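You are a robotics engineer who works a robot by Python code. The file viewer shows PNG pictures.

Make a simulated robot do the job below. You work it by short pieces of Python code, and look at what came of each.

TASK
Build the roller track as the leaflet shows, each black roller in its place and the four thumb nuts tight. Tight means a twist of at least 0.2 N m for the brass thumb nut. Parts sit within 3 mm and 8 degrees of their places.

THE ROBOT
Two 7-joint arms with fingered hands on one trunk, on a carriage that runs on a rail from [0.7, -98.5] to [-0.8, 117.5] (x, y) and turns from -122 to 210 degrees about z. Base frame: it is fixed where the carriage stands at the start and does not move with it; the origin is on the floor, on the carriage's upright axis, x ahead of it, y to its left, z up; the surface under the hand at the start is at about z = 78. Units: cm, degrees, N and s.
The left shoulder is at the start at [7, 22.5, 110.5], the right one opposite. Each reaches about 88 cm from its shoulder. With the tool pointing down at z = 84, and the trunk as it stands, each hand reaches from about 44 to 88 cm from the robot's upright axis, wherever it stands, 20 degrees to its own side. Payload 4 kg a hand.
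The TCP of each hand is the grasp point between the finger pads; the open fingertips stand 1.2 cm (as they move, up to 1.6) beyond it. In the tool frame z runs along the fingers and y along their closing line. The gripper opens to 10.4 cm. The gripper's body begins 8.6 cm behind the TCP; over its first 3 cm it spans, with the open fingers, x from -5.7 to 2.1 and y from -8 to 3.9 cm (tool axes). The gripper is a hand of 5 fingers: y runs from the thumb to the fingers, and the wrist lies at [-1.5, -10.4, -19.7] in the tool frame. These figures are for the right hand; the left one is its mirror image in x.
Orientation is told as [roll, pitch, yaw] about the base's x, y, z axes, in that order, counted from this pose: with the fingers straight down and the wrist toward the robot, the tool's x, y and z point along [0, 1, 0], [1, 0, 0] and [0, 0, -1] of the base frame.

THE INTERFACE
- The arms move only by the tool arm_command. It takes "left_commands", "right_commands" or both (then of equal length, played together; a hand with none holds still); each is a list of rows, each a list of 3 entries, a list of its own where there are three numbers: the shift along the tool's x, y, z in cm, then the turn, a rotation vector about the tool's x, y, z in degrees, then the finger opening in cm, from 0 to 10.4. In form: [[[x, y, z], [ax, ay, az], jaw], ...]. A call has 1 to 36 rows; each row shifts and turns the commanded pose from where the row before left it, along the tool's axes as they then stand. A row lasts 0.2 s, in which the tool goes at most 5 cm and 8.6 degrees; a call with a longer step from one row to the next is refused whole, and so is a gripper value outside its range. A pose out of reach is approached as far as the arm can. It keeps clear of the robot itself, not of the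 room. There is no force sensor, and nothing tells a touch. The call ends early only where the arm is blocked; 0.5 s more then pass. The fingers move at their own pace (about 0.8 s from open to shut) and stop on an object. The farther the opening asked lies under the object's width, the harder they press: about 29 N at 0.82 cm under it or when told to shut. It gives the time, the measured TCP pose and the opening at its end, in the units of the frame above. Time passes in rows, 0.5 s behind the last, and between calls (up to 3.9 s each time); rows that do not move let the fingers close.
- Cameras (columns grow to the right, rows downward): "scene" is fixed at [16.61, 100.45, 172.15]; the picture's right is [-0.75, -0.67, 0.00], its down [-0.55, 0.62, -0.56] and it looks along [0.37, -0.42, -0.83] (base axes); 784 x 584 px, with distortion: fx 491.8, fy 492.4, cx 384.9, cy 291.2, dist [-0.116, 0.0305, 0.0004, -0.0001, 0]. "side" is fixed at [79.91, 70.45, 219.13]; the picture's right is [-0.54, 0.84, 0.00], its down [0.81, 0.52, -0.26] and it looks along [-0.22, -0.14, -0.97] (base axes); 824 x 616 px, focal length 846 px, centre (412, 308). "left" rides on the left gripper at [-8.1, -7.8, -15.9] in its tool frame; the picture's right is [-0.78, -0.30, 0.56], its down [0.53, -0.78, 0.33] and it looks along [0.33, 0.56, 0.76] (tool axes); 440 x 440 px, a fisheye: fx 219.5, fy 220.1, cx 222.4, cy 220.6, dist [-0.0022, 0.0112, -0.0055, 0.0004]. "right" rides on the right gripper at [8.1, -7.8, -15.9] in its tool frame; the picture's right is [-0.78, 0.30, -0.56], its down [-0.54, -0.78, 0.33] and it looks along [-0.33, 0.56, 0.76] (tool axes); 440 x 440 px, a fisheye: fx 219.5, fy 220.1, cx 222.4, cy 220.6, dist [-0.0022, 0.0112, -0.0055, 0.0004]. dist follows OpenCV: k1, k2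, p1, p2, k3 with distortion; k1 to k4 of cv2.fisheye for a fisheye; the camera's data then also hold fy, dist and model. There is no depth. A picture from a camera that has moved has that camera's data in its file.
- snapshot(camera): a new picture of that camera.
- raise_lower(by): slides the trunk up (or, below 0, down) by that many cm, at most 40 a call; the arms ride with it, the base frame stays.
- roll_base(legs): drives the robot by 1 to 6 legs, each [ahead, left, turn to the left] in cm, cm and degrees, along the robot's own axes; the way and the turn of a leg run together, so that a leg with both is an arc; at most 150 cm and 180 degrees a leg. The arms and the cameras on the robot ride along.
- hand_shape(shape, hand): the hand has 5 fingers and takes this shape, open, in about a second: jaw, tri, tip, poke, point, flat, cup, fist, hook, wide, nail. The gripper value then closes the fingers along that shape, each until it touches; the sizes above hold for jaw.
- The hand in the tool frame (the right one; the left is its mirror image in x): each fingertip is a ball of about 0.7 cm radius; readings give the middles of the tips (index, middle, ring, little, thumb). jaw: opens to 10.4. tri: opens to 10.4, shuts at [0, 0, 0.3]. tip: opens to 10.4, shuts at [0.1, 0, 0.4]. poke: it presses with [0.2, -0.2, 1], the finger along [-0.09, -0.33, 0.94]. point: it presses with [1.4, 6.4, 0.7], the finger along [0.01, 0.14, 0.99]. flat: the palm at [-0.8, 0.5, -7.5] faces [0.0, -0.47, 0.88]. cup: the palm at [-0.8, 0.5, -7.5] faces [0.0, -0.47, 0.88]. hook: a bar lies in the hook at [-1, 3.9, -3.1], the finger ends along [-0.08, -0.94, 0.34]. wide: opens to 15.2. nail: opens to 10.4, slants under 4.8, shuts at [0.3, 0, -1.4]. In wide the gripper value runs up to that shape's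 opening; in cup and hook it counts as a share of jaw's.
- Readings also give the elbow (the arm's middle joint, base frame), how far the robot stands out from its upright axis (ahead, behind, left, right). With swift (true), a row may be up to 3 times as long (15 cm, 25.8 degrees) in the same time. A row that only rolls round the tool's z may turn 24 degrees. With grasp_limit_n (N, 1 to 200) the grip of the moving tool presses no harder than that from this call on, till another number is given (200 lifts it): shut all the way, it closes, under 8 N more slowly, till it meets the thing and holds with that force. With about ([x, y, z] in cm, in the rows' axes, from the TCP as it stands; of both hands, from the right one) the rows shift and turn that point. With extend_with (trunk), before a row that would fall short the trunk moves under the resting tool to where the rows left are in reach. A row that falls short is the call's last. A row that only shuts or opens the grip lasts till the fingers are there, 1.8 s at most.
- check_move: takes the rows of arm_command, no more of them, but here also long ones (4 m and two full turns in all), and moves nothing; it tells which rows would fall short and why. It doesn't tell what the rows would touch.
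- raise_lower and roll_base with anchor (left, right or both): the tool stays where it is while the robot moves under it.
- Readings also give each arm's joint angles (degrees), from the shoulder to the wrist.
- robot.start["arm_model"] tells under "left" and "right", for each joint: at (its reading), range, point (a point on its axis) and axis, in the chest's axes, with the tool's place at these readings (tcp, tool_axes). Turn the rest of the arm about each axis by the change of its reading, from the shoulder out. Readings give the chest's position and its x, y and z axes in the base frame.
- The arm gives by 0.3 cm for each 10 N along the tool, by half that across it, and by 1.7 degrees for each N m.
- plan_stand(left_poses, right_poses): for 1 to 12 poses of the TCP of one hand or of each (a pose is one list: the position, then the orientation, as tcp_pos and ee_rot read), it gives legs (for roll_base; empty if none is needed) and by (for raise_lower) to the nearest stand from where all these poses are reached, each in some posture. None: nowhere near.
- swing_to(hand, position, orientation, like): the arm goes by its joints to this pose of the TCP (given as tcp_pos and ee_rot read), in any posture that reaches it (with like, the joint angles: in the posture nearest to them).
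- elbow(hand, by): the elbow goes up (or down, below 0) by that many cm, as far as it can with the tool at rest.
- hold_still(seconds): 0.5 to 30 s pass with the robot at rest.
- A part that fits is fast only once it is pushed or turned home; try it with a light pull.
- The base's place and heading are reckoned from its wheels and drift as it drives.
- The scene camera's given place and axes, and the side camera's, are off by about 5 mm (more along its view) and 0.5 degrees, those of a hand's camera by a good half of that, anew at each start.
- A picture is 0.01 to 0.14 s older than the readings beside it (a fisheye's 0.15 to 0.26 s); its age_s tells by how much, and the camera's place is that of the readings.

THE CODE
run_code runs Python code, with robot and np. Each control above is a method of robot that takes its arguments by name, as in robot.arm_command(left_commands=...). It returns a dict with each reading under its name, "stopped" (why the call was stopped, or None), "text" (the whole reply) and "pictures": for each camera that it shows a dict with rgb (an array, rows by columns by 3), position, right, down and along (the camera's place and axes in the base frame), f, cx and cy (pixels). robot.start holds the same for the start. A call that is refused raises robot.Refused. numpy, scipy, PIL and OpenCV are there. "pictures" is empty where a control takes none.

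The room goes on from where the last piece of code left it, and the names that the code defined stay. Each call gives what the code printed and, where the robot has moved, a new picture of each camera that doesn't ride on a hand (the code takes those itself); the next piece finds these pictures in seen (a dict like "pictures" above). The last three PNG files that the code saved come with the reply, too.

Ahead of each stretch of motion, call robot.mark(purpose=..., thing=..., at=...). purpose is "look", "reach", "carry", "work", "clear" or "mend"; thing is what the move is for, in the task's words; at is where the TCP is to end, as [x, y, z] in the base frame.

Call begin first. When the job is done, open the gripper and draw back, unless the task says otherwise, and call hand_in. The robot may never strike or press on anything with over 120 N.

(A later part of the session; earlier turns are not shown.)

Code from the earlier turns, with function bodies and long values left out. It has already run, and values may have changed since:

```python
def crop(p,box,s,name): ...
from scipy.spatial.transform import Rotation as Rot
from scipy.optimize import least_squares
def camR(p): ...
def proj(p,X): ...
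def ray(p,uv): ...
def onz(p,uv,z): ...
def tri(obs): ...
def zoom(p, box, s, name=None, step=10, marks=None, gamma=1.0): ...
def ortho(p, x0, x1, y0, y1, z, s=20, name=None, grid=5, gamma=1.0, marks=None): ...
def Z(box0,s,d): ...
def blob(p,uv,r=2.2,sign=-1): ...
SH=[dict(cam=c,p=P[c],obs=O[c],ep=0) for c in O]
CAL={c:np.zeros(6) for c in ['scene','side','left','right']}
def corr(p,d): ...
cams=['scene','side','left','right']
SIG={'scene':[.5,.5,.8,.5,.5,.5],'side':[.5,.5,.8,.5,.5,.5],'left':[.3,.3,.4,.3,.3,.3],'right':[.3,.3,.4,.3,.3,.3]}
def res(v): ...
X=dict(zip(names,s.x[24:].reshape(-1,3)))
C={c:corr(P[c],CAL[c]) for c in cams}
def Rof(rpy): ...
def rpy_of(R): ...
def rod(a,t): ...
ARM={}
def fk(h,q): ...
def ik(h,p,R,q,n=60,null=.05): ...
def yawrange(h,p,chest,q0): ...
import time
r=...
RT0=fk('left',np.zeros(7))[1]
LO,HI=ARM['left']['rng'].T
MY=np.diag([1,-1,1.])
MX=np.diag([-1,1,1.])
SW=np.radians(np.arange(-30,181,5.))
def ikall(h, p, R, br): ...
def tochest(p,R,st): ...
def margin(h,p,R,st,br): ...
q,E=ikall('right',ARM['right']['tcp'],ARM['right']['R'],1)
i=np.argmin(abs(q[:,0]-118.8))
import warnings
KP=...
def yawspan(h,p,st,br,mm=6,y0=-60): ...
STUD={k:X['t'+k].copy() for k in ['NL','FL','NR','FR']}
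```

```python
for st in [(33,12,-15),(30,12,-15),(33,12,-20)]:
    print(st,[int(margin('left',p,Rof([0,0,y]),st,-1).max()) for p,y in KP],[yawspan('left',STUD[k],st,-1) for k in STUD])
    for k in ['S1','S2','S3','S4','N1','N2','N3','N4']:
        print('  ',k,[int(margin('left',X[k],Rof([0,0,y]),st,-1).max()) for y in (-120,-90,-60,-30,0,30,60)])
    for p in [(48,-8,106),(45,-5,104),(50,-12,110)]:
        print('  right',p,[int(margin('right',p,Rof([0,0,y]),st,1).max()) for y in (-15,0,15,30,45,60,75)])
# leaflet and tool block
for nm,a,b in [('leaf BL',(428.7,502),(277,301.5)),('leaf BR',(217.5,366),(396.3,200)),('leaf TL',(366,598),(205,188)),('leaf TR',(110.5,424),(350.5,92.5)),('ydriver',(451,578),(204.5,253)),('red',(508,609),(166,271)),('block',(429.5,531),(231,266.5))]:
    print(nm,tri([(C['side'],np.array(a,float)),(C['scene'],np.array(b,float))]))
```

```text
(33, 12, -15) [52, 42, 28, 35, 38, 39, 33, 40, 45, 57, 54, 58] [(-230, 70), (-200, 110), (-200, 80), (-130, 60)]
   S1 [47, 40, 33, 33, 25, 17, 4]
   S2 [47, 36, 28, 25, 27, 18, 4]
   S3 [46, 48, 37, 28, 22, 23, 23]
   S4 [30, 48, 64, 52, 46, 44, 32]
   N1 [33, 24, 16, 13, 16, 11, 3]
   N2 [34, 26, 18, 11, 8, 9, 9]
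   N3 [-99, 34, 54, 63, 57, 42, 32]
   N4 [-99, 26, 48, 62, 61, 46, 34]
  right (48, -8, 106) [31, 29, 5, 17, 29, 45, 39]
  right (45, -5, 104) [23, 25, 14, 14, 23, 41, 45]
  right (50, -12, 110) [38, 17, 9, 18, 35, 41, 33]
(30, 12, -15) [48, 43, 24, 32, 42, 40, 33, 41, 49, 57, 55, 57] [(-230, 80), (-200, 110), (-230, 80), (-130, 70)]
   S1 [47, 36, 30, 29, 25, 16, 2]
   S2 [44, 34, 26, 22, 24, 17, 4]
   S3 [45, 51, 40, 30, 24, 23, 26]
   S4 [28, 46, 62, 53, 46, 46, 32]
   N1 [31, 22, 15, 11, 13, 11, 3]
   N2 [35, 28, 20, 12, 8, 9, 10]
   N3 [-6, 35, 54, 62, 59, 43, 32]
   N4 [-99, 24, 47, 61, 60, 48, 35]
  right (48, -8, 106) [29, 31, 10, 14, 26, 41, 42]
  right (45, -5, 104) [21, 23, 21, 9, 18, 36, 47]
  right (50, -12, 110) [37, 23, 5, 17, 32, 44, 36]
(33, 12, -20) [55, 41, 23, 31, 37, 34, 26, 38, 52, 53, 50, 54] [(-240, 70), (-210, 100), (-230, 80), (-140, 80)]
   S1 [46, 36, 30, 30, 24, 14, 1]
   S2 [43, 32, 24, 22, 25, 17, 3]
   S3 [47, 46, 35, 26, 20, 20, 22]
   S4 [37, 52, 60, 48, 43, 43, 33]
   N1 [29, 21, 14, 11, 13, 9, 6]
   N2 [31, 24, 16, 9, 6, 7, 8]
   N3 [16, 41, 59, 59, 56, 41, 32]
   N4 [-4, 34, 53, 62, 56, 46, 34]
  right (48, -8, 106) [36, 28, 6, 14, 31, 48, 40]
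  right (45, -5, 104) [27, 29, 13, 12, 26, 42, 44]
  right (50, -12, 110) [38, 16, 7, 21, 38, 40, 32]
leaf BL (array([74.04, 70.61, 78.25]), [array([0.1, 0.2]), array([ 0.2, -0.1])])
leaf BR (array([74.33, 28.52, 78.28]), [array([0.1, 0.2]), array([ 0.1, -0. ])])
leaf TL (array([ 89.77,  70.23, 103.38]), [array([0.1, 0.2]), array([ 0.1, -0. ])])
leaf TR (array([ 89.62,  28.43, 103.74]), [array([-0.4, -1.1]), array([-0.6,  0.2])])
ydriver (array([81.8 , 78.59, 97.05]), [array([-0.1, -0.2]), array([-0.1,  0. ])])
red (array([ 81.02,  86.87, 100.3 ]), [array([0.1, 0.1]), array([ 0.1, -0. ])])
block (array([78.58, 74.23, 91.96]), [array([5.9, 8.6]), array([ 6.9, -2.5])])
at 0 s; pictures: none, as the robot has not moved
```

```python
ST=dict(robot.start)
def upd(r):
    for k,v in r.items():
        if k not in ('pictures',): ST[k]=v
    return r
def pose(h): return np.array(ST[h+'_tcp_pos'],float),Rof(ST[h+'_ee_rot'])
def show(h='left'):
    print('t',ST['clock'],'stopped',ST['stopped'],'pos',ST[h+'_tcp_pos'],'rot',ST[h+'_ee_rot'],'w',ST[h+'_grip_width'],'q',ST[h+'_joint angles'],'elbow',ST[h+'_elbow'],'chest',ST['chest position'])
    print('  tips',ST[h+'_fingertips'])
robot.mark(purpose='reach',thing='brown rail (stand at the bench)',at=[50.5,69.5,118.8])
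r=upd(robot.roll_base(legs=[[-4.5,32.7,-15]])); print(r['text'])
r=upd(robot.raise_lower(by=12)); print(r['text'])
```

```text
clock: 2.6
left_tcp_pos: [50.38, 69.84, 106.75]
left_ee_rot: [-0.2, 0.0, -15.0]
left_grip_width: 10.36
left_shape: jaw
left_fingertips: [[-0.61, 5.84, 0.38], [1.12, 5.79, 0.38], [2.81, 6.0, 0.06], [4.27, 5.68, -1.91], [-0.02, -5.86, 0.22]]
left_joint angles: [2.3, 73.3, 44.7, 115.5, 81.2, -103.7, 13.7]
left_elbow: [22.43, 84.44, 102.02]
right_tcp_pos: [58.37, 29.22, 111.42]
right_ee_rot: [0.0, 0.0, -14.9]
right_grip_width: 10.35
right_shape: jaw
right_fingertips: [[0.63, 5.78, 0.37], [-1.06, 5.91, 0.29], [-2.82, 5.85, 0.03], [-4.31, 5.83, -1.96], [-0.01, -5.83, 0.2]]
right_joint angles: [118.8, -0.7, -92.4, 72.2, -97.1, 85.4, -106.6]
right_elbow: [29.84, 3.97, 126.76]
trunk travel left (down, up): [-60.0, 34.0]
robot x, y, heading: [-0.28, 32.85, -14.8]
stands out: [65.3, 40.4, 106.0, 151.4]
chest position: [-0.31, 33.17, 110.58]
chest axes: [[0.9661, -0.2581, 0.0005], [0.2581, 0.9661, -0.0007], [-0.0003, 0.0008, 1.0]]
clock: 4.6
left_tcp_pos: [50.42, 69.76, 118.62]
left_ee_rot: [-0.1, 0.0, -15.0]
left_grip_width: 10.36
left_shape: jaw
left_fingertips: [[-0.61, 5.84, 0.38], [1.12, 5.79, 0.38], [2.81, 6.0, 0.06], [4.27, 5.68, -1.91], [-0.02, -5.86, 0.22]]
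left_joint angles: [2.3, 73.5, 44.7, 115.4, 81.3, -103.6, 13.7]
left_elbow: [22.75, 84.23, 114.23]
right_tcp_pos: [58.56, 29.03, 123.46]
right_ee_rot: [0.0, 0.0, -14.9]
right_grip_width: 10.35
right_shape: jaw
right_fingertips: [[0.63, 5.78, 0.37], [-1.06, 5.91, 0.29], [-2.82, 5.85, 0.03], [-4.31, 5.83, -1.96], [-0.01, -5.83, 0.2]]
right_joint angles: [118.8, -0.7, -92.3, 72.1, -97.1, 85.5, -106.7]
right_elbow: [30.1, 4.29, 138.28]
trunk travel left (down, up): [-72.0, 22.0]
robot x, y, heading: [-0.28, 32.88, -14.8]
stands out: [65.4, 40.4, 106.0, 151.4]
chest position: [-0.11, 33.09, 122.42]
chest axes: [[0.9661, -0.2583, -0.0003], [0.2583, 0.9661, -0.0002], [0.0004, 0.0001, 1.0]]
at 5 s; pictures: scene, side
```

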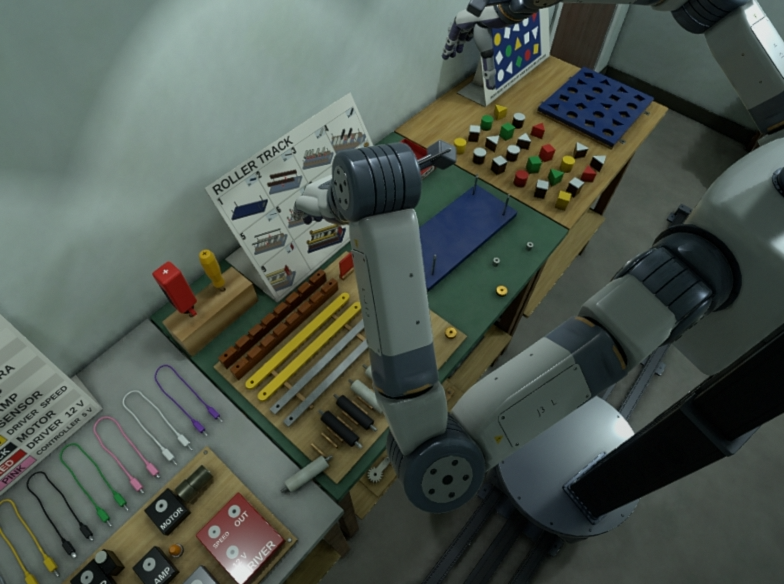

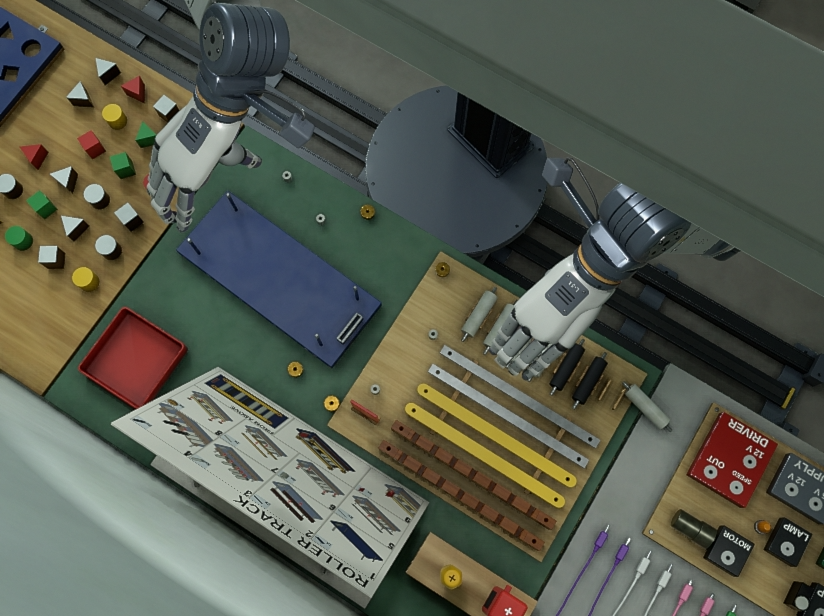

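```python
def snap(c):
    p=robot.snapshot(camera=c)['pictures'][c]; return p
pl=snap('left'); pr=snap('right')
LM=[k for k in X if k[0] in 'SNyrs']
ims=[zoom(p,(0,0,440,440),2.6,step=40,gamma=.8,marks=proj(corr(p,CAL[c]),np.array([X[k] for k in LM]))) for c,p in (('left',pl),('right',pr))]
ims[0].save('a.png'); ims[1].save('b.png')
print(pl['position'],pl['along'],pr['position'])
```

```text
[ 40.82  64.   134.57] [ 0.62  0.18 -0.76] [ 53.14  38.88 139.35]
at 5 s; pictures: a.png, b.png
```

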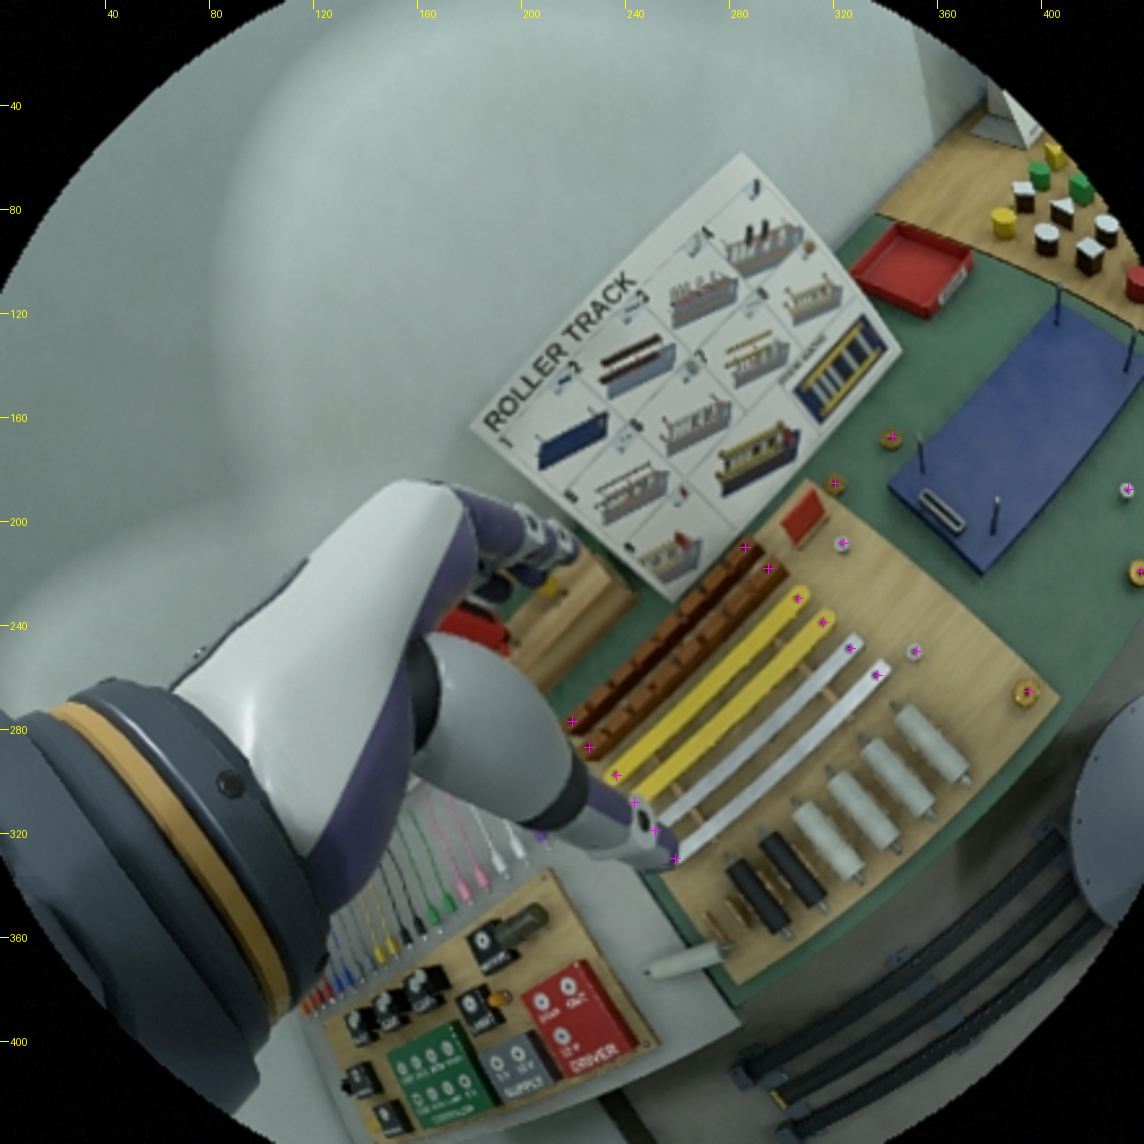

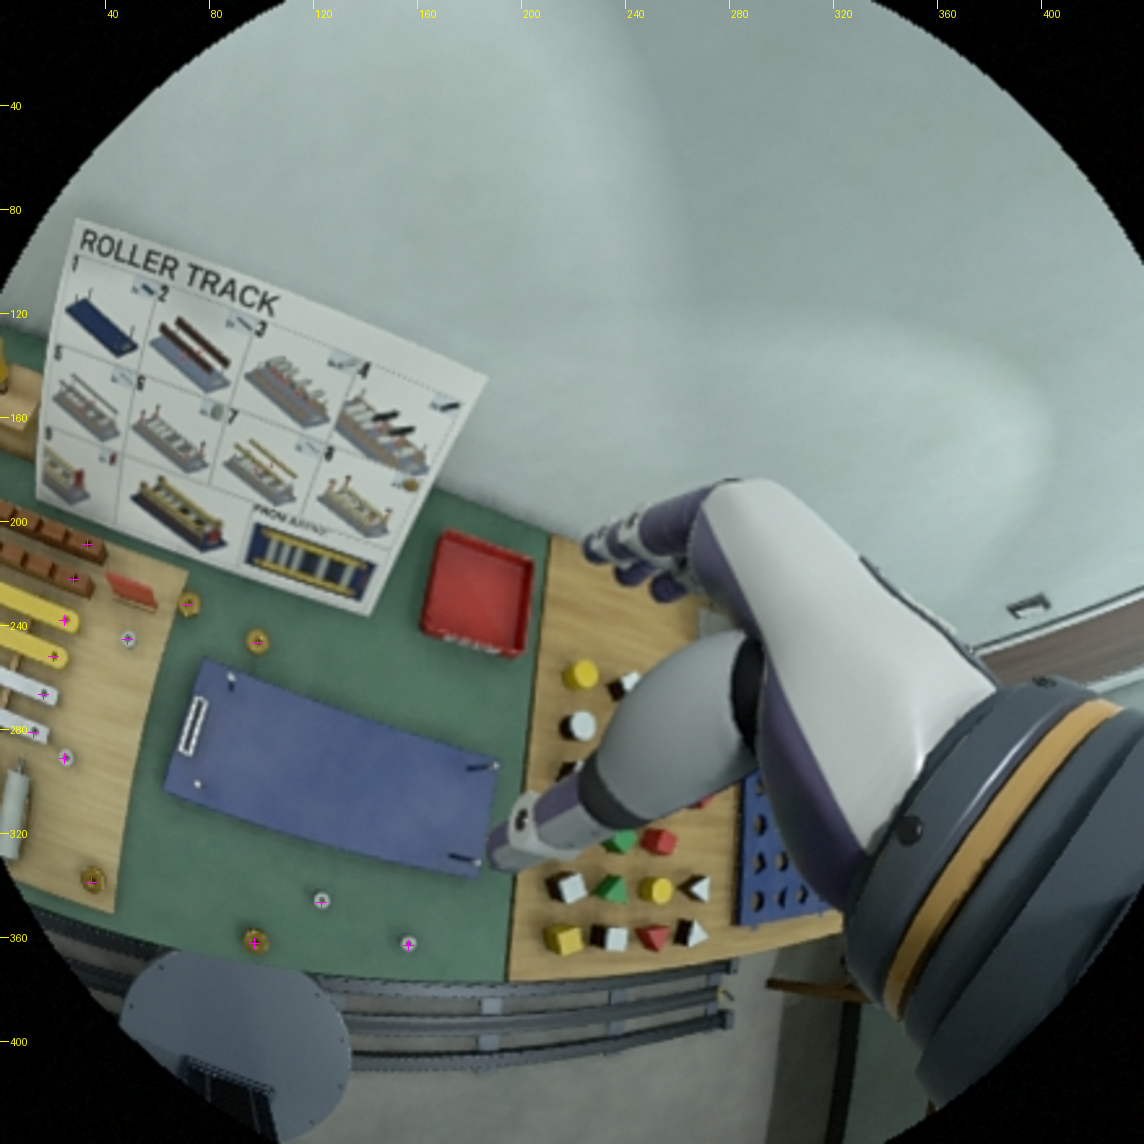

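```python
from scipy.ndimage import uniform_filter1d
def yawR(y): return Rof([0,0,y])
CMD={}; JAW={'left':10.4,'right':10.4}
def mkpath(h,wps,start=None,n=None,blend=1.5):
    # wps: (pos, R or yaw or None, jaw or None, cm per row[, deg per row]); returns rows
    p,R=start if start is not None else pose(h); j=JAW[h]; K=20
    Ps=[p];Qs=[Rot.from_matrix(R).as_quat()];Js=[j]
    for w in wps:
        p1=np.array(w[0],float); R1=R if w[1] is None else (yawR(w[1]) if np.isscalar(w[1]) else w[1]); j1=j if w[2] is None else w[2]
        rv=Rot.from_matrix(R1@R.T).as_rotvec(); T=max(np.linalg.norm(p1-p)/w[3],np.degrees(np.linalg.norm(rv))/(w[4] if len(w)>4 else 7.8),.3)
        m=int(np.ceil(T*K)); s=np.arange(1,m+1)/m
        Ps+=list(p+(p1-p)*s[:,None]); Js+=list(j+(j1-j)*s)
        for q in (Rot.from_rotvec(s[:,None]*rv)*Rot.from_matrix(R)).as_quat(): Qs.append(q if q@Qs[-1]>0 else -q)
        p,R,j=p1,R1,j1
    A=np.c_[np.array(Ps),np.array(Qs),np.array(Js)]; b=int(blend*K/2)
    if b: A=uniform_filter1d(np.vstack([np.tile(A[0],(b,1)),A,np.tile(A[-1],(b,1))]),2*b+1,axis=0,mode='nearest')
    N=max(int(np.ceil((len(A)-1)/K)),n or 0); ii=np.linspace(0,len(A)-1,N+1)
    B=np.stack([np.interp(ii,np.arange(len(A)),A[:,c]) for c in range(8)],1); Rs=Rot.from_quat(B[:,3:7]).as_matrix()
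    rows=[]
    for i in range(N):
        rows.append([(Rs[i].T@(B[i+1,:3]-B[i,:3])).round(4).tolist(),np.degrees(Rot.from_matrix(Rs[i].T@Rs[i+1]).as_rotvec()).round(4).tolist(),float(np.clip(round(B[i+1,7],3),0,10.4))])
    return rows,(p,R),j
def go(wps,h='left',start=None,blend=1.5,check=False,**kw):
    rows,end,j=mkpath(h,wps,start,blend=blend)
    if check: print(len(rows),robot.check_move(**{h+'_commands':rows[:36]})['text']); return
    for i in range(0,len(rows),36):
        r=upd(robot.arm_command(**{h+'_commands':rows[i:i+36]},**kw))
        if r['stopped']: print('STOPPED',r['stopped'],r['text']); break
    CMD[h]=end; JAW[h]=j
    p,R=pose(h); print('rows',len(rows),'err',(p-end[0]).round(2),np.degrees(Rot.from_matrix(R@end[1].T).as_rotvec()).round(2)); show(h)
    return r
def grip(j,h='left',n=1,**kw):
    r=upd(robot.arm_command(**{h+'_commands':[[[0,0,0],[0,0,0],j]]*n},**kw)); JAW[h]=j; show(h); return r
rl,el,_=mkpath('left',[((66.6,74.05,90),0.5,2.6,4)])
rr,er,_=mkpath('right',[((54,2,116),10,None,4),((50,-14,102),55,None,4)])
print(len(rl),len(rr))
print(robot.check_move(left_commands=rl)['text']); print(robot.check_move(right_commands=rr)['text'])
```

```text
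10 15
every row is in reach
left fingertips at the last pose, as now bent (base frame): [[72.3, 73.5, 89.8], [72.4, 75.2, 89.7], [72.5, 76.9, 90.1], [72.2, 78.4, 92.0], [60.6, 74.0, 89.9]]
right hand would fall short: row 10, 11, 12, 13, 14, 15 (row 10: joint 7 at its end (1 is at the shoulder); short by 0.5 cm and 1.0 degrees; another posture of the arm reaches the last pose; with extend_with the robot looks for a place from which the rows are in reach)
right fingertips at the last pose, as now bent (base frame): [[52.7, -8.8, 101.7], [54.1, -9.7, 101.6], [55.5, -10.7, 102.0], [56.6, -11.7, 103.9], [46.4, -18.7, 101.7]]
at 5 s; pictures: scene, side
```

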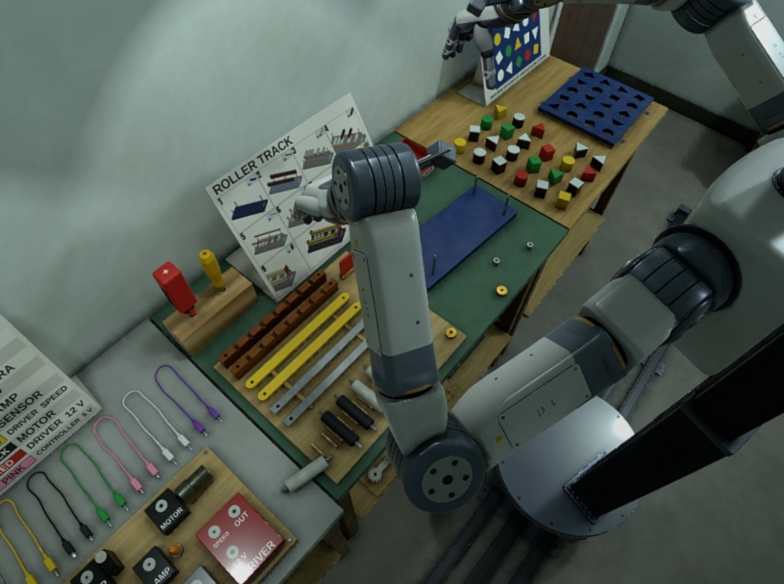

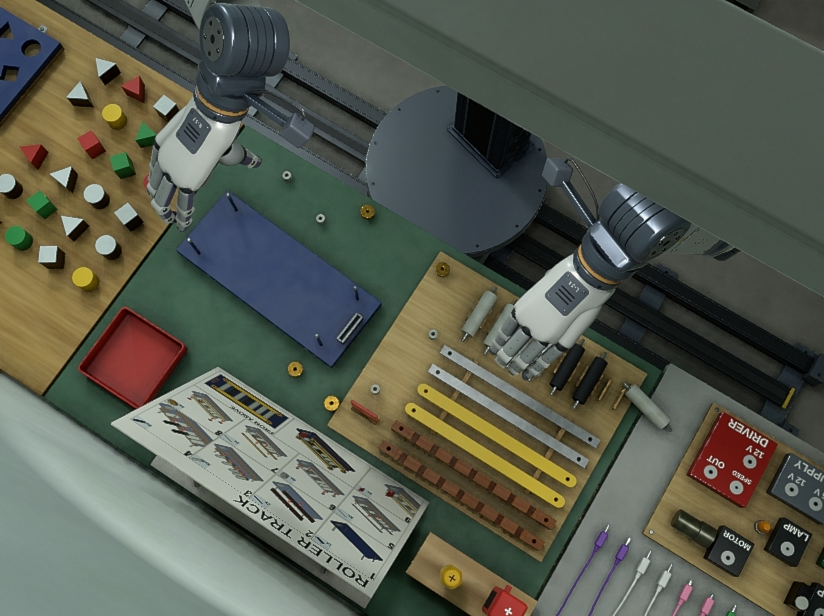

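```python
def handcam(h,p,R):
    p0,Rr=pose(h); q=dict(pl if h=='left' else pr)
    return q
TC={}
for h,pp in (('left',pl),('right',pr)):
    p0,Rr=pose(h); TC[h]=(Rr.T@(pp['position']-p0),camR(pp)@Rr,pp)
def vcam(h,p,R):
    t,M,pp=TC[h]; q=dict(pp); q['position']=np.array(p)+R@t; q['right'],q['down'],q['along']=M@R.T; return q
for p,rpy in [((58,-12,102),(0,0,40)),((58,-10,104),(25,0,15)),((55,-10,104),(35,0,5)),((54,-10,106),(40,10,0)),((60,-12,104),(20,0,25))]:
    rr,er,_=mkpath('right',[(p,Rof(rpy),None,4)])
    q=vcam('right',p,Rof(rpy))
    print(p,rpy,len(rr),robot.check_move(right_commands=rr)['text'][:150],q['position'],proj(q,np.array(list(STUD.values()))).round(0).tolist())
```

```text
(58, -12, 102) (0, 0, 40) 14 right hand would fall short: row 10, 11, 12, 13, 14 (row 10: joint 7 at its end (1 is at the shoulder); short by 2.5 cm and 3.0 degrees; another postu [ 46.82 -10.77 117.89] [[73.0, 54.0], [111.0, 56.0], [68.0, 137.0], [122.0, 133.0]]
(58, -10, 104) (25, 0, 15) 13 right hand would fall short: row 11, 12, 13 (row 11: joint 7 at its end (1 is at the shoulder); short by 1.8 cm and 2.0 degrees; another posture of th [ 50.33 -11.38 121.84] [[25.0, 177.0], [55.0, 155.0], [68.0, 246.0], [107.0, 213.0]]
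(55, -10, 104) (35, 0, 5) 13 right hand would fall short: row 12, 13 (row 12: joint 7 at its end (1 is at the shoulder); short by 0.7 cm and 1.0 degrees; another posture of the ar [ 47.47 -13.13 121.68] [[33.0, 219.0], [57.0, 193.0], [89.0, 271.0], [118.0, 232.0]]
(54, -10, 106) (40, 10, 0) 13 every row is in reach
right fingertips at the last pose, as now bent (base frame): [[59.6, -9.3, 105.2], [59.5, -10.5, 104.0], [59.3, -12.1, 103.2], [ [ 49.37 -13.99 124.48] [[49.0, 235.0], [66.0, 205.0], [112.0, 274.0], [132.0, 232.0]]
(60, -12, 104) (20, 0, 25) 13 right hand would fall short: row 10, 11, 12, 13 (row 10: joint 7 at its end (1 is at the shoulder); short by 2.8 cm and 3.0 degrees; another posture o [ 52.03 -13.29 121.71] [[35.0, 142.0], [67.0, 126.0], [60.0, 216.0], [103.0, 191.0]]
at 5 s; pictures: scene, side
```

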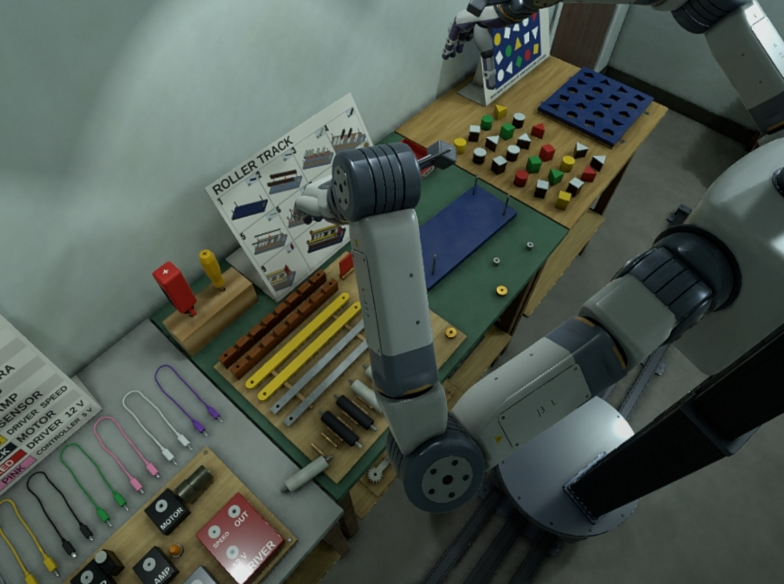

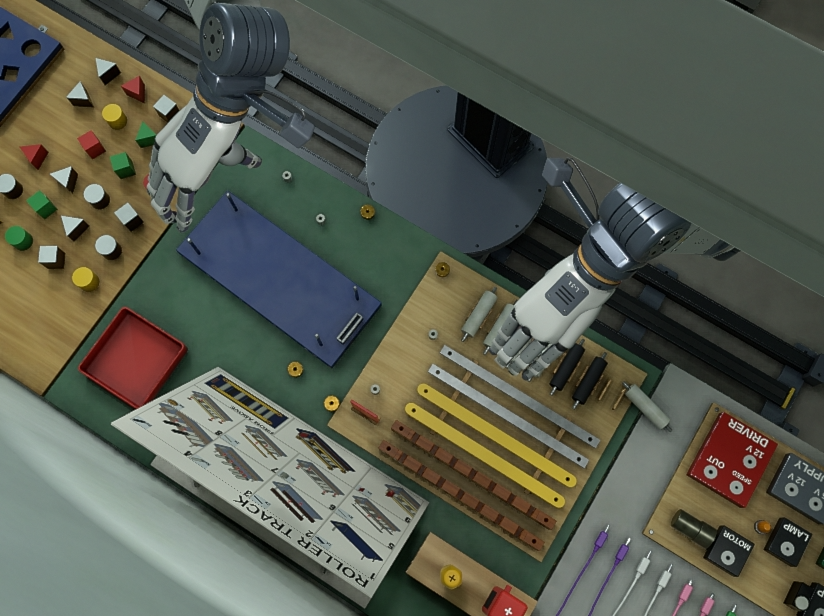

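```python
pR,RR=(54,-10,99),Rof((45,12,0))
rr,er,_=mkpath('right',[(pR,RR,None,4.2)])
t=robot.check_move(right_commands=rr)['text']; print(len(rr),t)
q=vcam('right',pR,RR); print(q['position'],proj(q,np.array(list(STUD.values()))).round(0).tolist())
if t.startswith('every row'):
    robot.mark(purpose='reach',thing='brown rail',at=[66.6,74.05,87])
    upd(robot.hand_shape(shape='tri',hand='left')); show()
    rl,el,j=mkpath('left',[((66.6,74.05,92),0.5,2.6,4),((66.6,74.05,87),0.5,2.6,3)],n=len(rr))
    rr,er,_=mkpath('right',[(pR,RR,None,4.2)],n=len(rl))
    r=upd(robot.arm_command(left_commands=rl,right_commands=rr)); JAW['left']=j; CMD['left']=el; CMD['right']=er
    print(r['text'])
    pl2=snap('left'); pr2=snap('right')
    for c,p,n in (('left',pl2,'a.png'),('right',pr2,'b.png')):
        zoom(p,(0,0,440,440),2.6,n,step=40,gamma=.8,marks=proj(corr(p,CAL[c]),np.array([X[k] for k in LM])))
```

```text
13 every row is in reach
right fingertips at the last pose, as now bent (base frame): [[59.6, -9.3, 98.0], [59.4, -10.4, 96.7], [59.2, -11.9, 95.8], [59.1, -14.3, 96.1], [48.1, -9.7, 100.1]]
[ 49.93 -15.49 117.23] [[45.0, 233.0], [61.0, 201.0], [103.0, 269.0], [124.0, 222.0]]
t 5.5 stopped None pos [50.36, 69.83, 118.76] rot [-0.1, 0.0, -15.0] w 10.2 q [2.3, 73.5, 44.7, 115.4, 81.3, -103.6, 13.7] elbow [22.75, 84.23, 114.23] chest [-0.18, 33.02, 122.4]
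  tips [[-0.84, 5.85, 0.24], [0.95, 5.91, 0.39], [2.6, -0.68, -5.02], [3.71, -0.93, -5.53], [0.02, -6.01, 0.15]]
clock: 8.7
left_tcp_pos: [66.62, 74.07, 87.1]
left_ee_rot: [0.1, 0.1, 0.7]
left_grip_width: 2.56
left_shape: tri
left_fingertips: [[-0.93, 2.0, 0.35], [0.89, 2.03, 0.36], [2.49, -0.77, -5.49], [3.62, -0.94, -6.14], [0.06, -2.1, 0.32]]
left_joint angles: [9.2, 55.2, 2.3, 84.2, 47.7, -61.3, 10.8]
left_elbow: [24.62, 78.74, 103.45]
right_tcp_pos: [54.06, -9.81, 99.04]
right_ee_rot: [45.0, 11.8, -0.3]
right_grip_width: 10.38
right_shape: jaw
right_fingertips: [[0.63, 5.78, 0.37], [-1.06, 5.91, 0.29], [-2.82, 5.85, 0.03], [-4.31, 5.83, -1.96], [-0.01, -5.83, 0.2]]
right_joint angles: [63.1, 50.1, -57.4, 65.3, -69.2, 67.0, -172.6]
right_elbow: [14.63, -19.95, 112.74]
left joints allow a turn about the tool's z of: [90.0, -150.0]
right joints allow a turn about the tool's z of: [110.0, 0.0]
trunk travel left (down, up): [-72.0, 22.0]
robot x, y, heading: [-0.28, 32.88, -14.8]
stands out: [72.0, 40.4, 106.0, 151.4]
chest position: [-0.17, 33.01, 122.45]
chest axes: [[0.9661, -0.2583, 0.0], [0.2583, 0.9661, 0.0001], [0.0, -0.0001, 1.0]]
at 9 s; pictures: scene, side, a.png, b.png
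```

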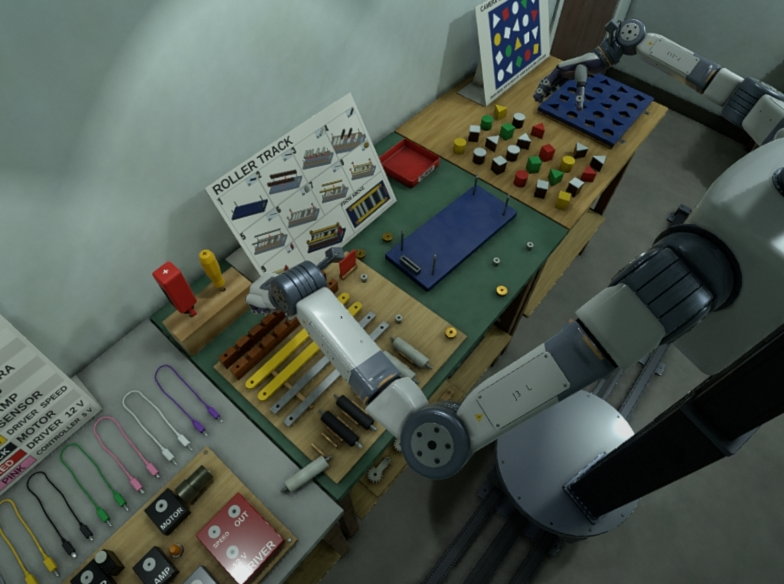

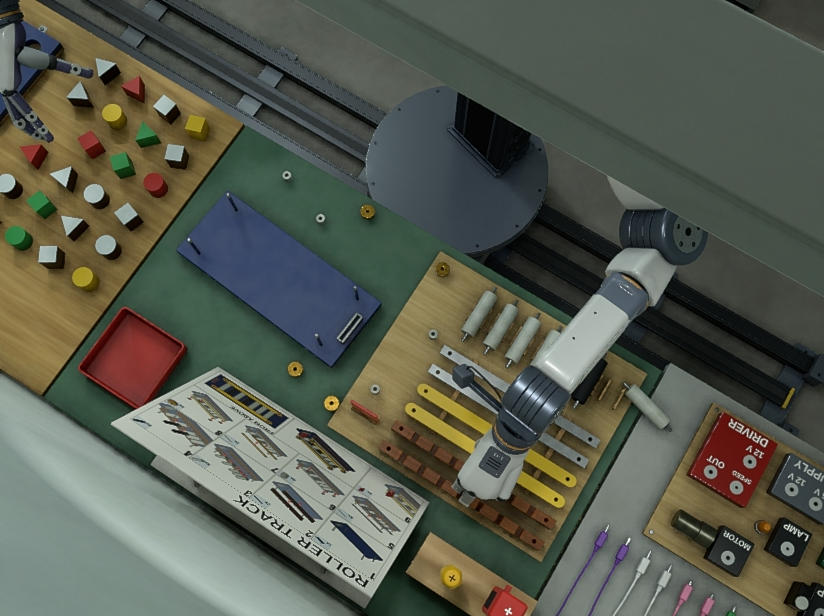

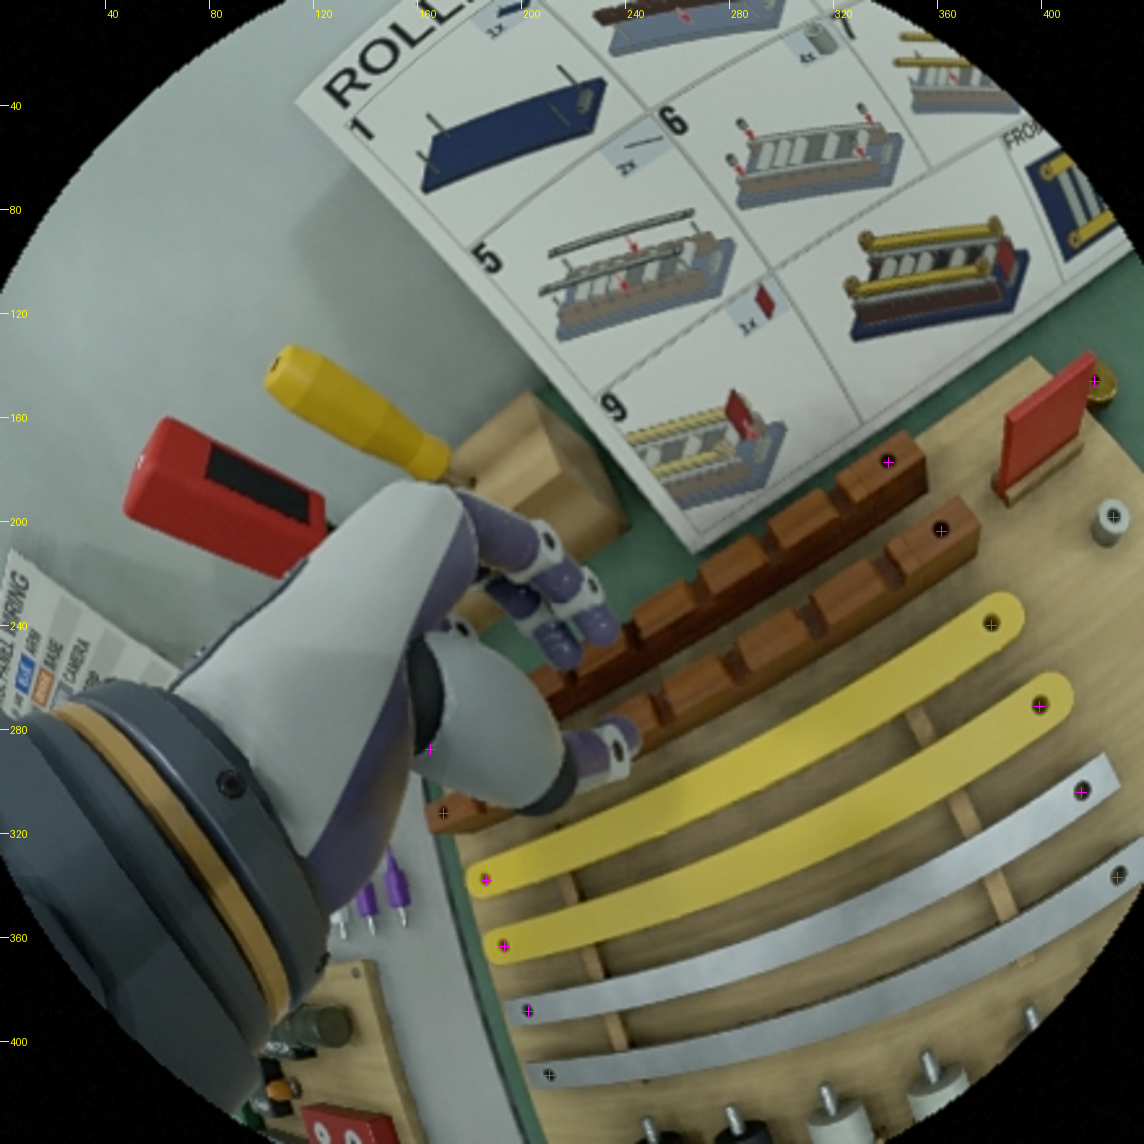

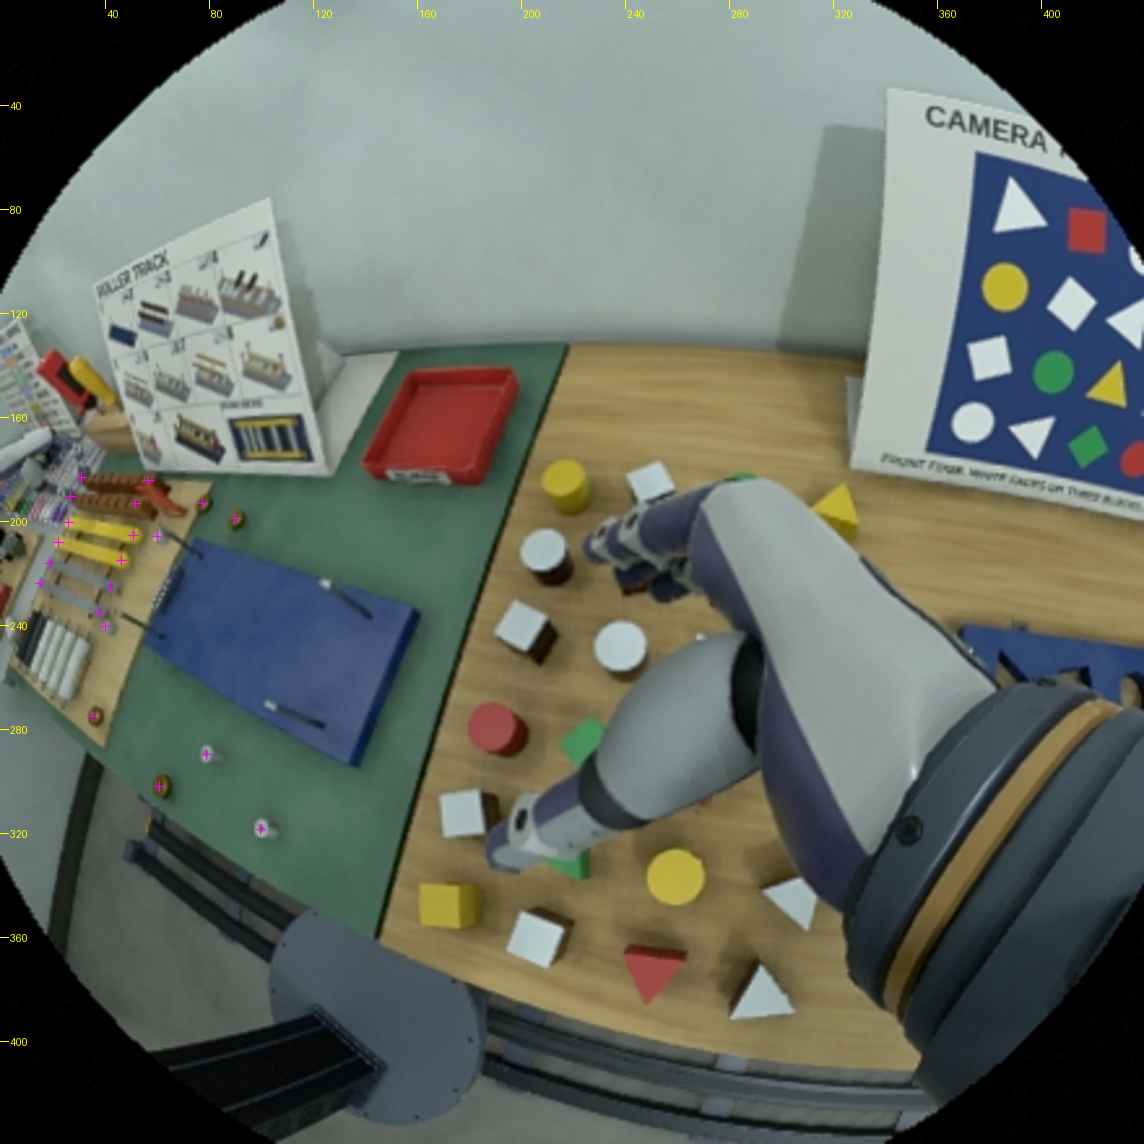

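```python
def autoobs(c,p,keys,tol=1.6):
    q=corr(p,CAL[c]); o={}
    for k in keys:
        uv=proj(q,X[k]); d=np.linalg.norm(X[k]-q['position']); r=max(2.2,0.33/d*p['f']+1.0)
        if not(4<uv[0]<p['rgb'].shape[1]-4 and 4<uv[1]<p['rgb'].shape[0]-4): continue
        b=blob(p,uv,r)
        if np.linalg.norm(b-uv)<tol: o[k]=b
    return o
SH.append(dict(cam='left',p=pl,ep=1,obs=autoobs('left',pl,['N3','N4','S4','S3','S2','N2','r1R','r2R','y1R','y2R','st1R','st2R','y2L','r1L'])))
SH.append(dict(cam='right',p=pr,ep=1,obs=autoobs('right',pr,['N1','N2','N3','N4','S1','S2','S3','S4','r1R','r2R','y1R','y2R','st1R','st2R'])))
SH.append(dict(cam='left',p=pl2,ep=1,obs=autoobs('left',pl2,['S4','r1R','r2R','y1R','y2R','st1R','st2R','r1L','y1L','y2L','st1L','st2L'],2.5)))
SH.append(dict(cam='right',p=pr2,ep=1,obs=autoobs('right',pr2,['N1','S1','S2','N3'])))
GRP=[['r1L','r1R','r2L','r2R'],['y1L','y1R','y2L','y2R'],['st1L','st1R','st2L','st2R'],['tNL','tNR','tFL','tFR'],['fNL','fNR','fFL','fFR'],['bNL','bNR','bFL'],['N1','N3','N4'],['S1','S2'],['S3','S4'],['cNL','cNR','cFL','cFR']]
EP=np.zeros(3)
def move_cam(p,t,rv,about):
    q=dict(p); R=Rot.from_rotvec(np.radians(rv)).as_matrix(); q['position']=about+R@(np.array(p['position'])-about)+t
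    q['right'],q['down'],q['along']=camR(p)@R.T; return q
def bundle(verbose=True):
    # world = the robot's reckoned frame at the present stand; the start's hand pictures get a planar offset
    global X,EP
    names=sorted({k for s_ in SH for k in s_['obs']}); ix={k:i for i,k in enumerate(names)}
    hs=[i for i,s_ in enumerate(SH) if s_['cam'] in('left','right')]; n0=27+6*len(hs)
    def camof(i,v):
        s_=SH[i]; c=s_['cam']; j=cams.index(c); q=corr(s_['p'],v[6*j:6*j+6])
        if i in hs:
            d=v[27+6*hs.index(i):][:6]; q=move_cam(q,d[:3],d[3:],np.array(s_['p']['position']))
        if s_['ep']==0: q=move_cam(q,np.r_[v[24:26],0],[0,0,v[26]],np.array([0,33,0.]))
        return q
    def res(v):
        Xs=v[n0:].reshape(-1,3); r=[v[6*j:6*j+6]/SIG[c] for j,c in enumerate(cams)]+[v[24:27]/[.3,.5,.3]]
        r.append((v[27:n0].reshape(-1,6)/[.06,.06,.06,.1,.1,.1]).ravel())
        for i,s_ in enumerate(SH):
            ks=list(s_['obs']); w=np.array([1/.2 if k[0] in 'SNyrs' else 1/.6 for k in ks])[:,None]
            r.append(((proj(camof(i,v),Xs[[ix[k] for k in ks]])-np.array([s_['obs'][k] for k in ks]))*w).ravel())
        for g in GRP: z=Xs[[ix[k] for k in g],2]; r.append((z-z.mean())/.02)
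        for a in ['NL','NR','FL','FR']: r.append((Xs[ix['t'+a],:2]-Xs[ix['f'+a],:2])/.02)
        for a in ['r1','r2','y1','y2','st1','st2']: r.append([(np.linalg.norm(Xs[ix[a+'L']]-Xs[ix[a+'R']])-27)/.02])
        return np.concatenate(r)
    v0=np.r_[np.concatenate([CAL[c] for c in cams]),EP,np.zeros(6*len(hs)),np.array([X[k] for k in names]).ravel()]
    s=least_squares(res,v0,loss='soft_l1',max_nfev=25); v=s.x
    for j,c in enumerate(cams): CAL[c]=v[6*j:6*j+6]; print(c,CAL[c])
    EP=v[24:27]; print('EP',EP); X.update(dict(zip(names,v[n0:].reshape(-1,3))))
    for i,s_ in enumerate(SH):
        q=camof(i,v); s_['q']=q; e=np.array([proj(q,X[k])-u for k,u in s_['obs'].items()])
        if verbose: print(i,s_['cam'],len(e),'rms',np.sqrt((e**2).mean()).round(2),v[27+6*hs.index(i):][:6] if i in hs else '')
    for c in ('scene','side'): C[c]=SH[[s_['cam'] for s_ in SH].index(c)]['q']
t=time.time(); bundle(); print(time.time()-t)
for k in sorted(X): print(k,X[k],end='; ')
def tipsw(h='left'):
    p,R=pose(h); return p+np.array(ST[h+'_fingertips'])@R.T
def circ(c,r,n=16,ax=(0,0,1)):
    ax=np.array(ax,float); ax/=np.linalg.norm(ax); a=np.cross(ax,[.3,.5,.81]); a/=np.linalg.norm(a); b=np.cross(ax,a); t=np.arange(n)*2*np.pi/n
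    return np.array(c)+r*(np.cos(t)[:,None]*a+np.sin(t)[:,None]*b)
q=corr(pl2,CAL['left']); T=tipsw()
mk=np.vstack([proj(q,circ(T[i],.7,10,T[i]-q['position'])) for i in (0,1,4)])
zoom(pl2,(170,190,290,320),9,'a.png',gamma=.7,marks=mk)
zoom(pr2,(85,205,160,300),12,'b.png',gamma=.7)
```

```text
scene [ 0.25 -0.01  0.6  -0.12  0.71  0.34]
side [-0.08  0.19  0.26  0.14  0.21 -0.03]
left [-0.02  0.01  0.    0.14  0.14 -0.21]
right [-0.01 -0.06  0.07 -0.14 -0.02  0.1 ]
EP [ 0.08  0.06 -0.03]
0 side 35 rms 0.17 
1 scene 30 rms 0.14 
2 left 25 rms 0.26 [-0.    0.02 -0.01  0.05  0.01 -0.  ]
3 right 17 rms 0.13 [ 0.   -0.01 -0.01 -0.02 -0.04  0.03]
4 left 13 rms 0.07 [-0.01 -0.02  0.03 -0.09  0.01  0.06]
5 right 14 rms 0.08 [-0.    0.01  0.01  0.    0.02 -0.1 ]
6 left 12 rms 0.05 [ 0.01  0.01 -0.01 -0.01 -0.01 -0.05]
7 right 2 rms 0.19 [ 0.01  0.01  0.01  0.03 -0.01  0.03]
13.826112747192383
N1 [37.52 34.49 78.86]; N2 [39.61 51.38 79.46]; N3 [67.69 39.75 78.86]; N4 [69.2  48.17 78.87]; S1 [39.6  18.67 79.26]; S2 [43.17 28.33 79.26]; S3 [50.29 56.19 79.78]; S4 [63.43 53.07 79.78]; bFL [72.3  90.45 78.19]; bNL [36.4  90.19 78.19]; bNR [36.59 49.15 78.19]; cFL [64.11 44.78 79.42]; cFR [61.58 10.59 79.42]; cNL [50.39 45.8  79.42]; cNR [47.75 11.6  79.42]; fFL [61.95 41.26 79.56]; fFR [59.93 14.4  79.56]; fNL [52.02 42.01 79.56]; fNR [49.96 15.11 79.56]; r1L [66.62 87.4  81.54]; r1R [66.79 60.4  81.54]; r2L [70.42 87.42 81.55]; r2R [70.58 60.42 81.54]; st1L [51.4  87.29 79.35]; st1R [51.56 60.29 79.35]; st2L [55.2  87.31 79.35]; st2R [55.36 60.3  79.35]; tFL [61.95 41.26 86.54]; tFR [59.93 14.4  86.54]; tNL [52.02 42.01 86.54]; tNR [49.96 15.11 86.54]; y1L [59.   87.35 79.63]; y1R [59.17 60.35 79.62]; y2L [62.8  87.37 79.63]; y2R [62.97 60.38 79.62];
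at 9 s; pictures: a.png, b.png
```

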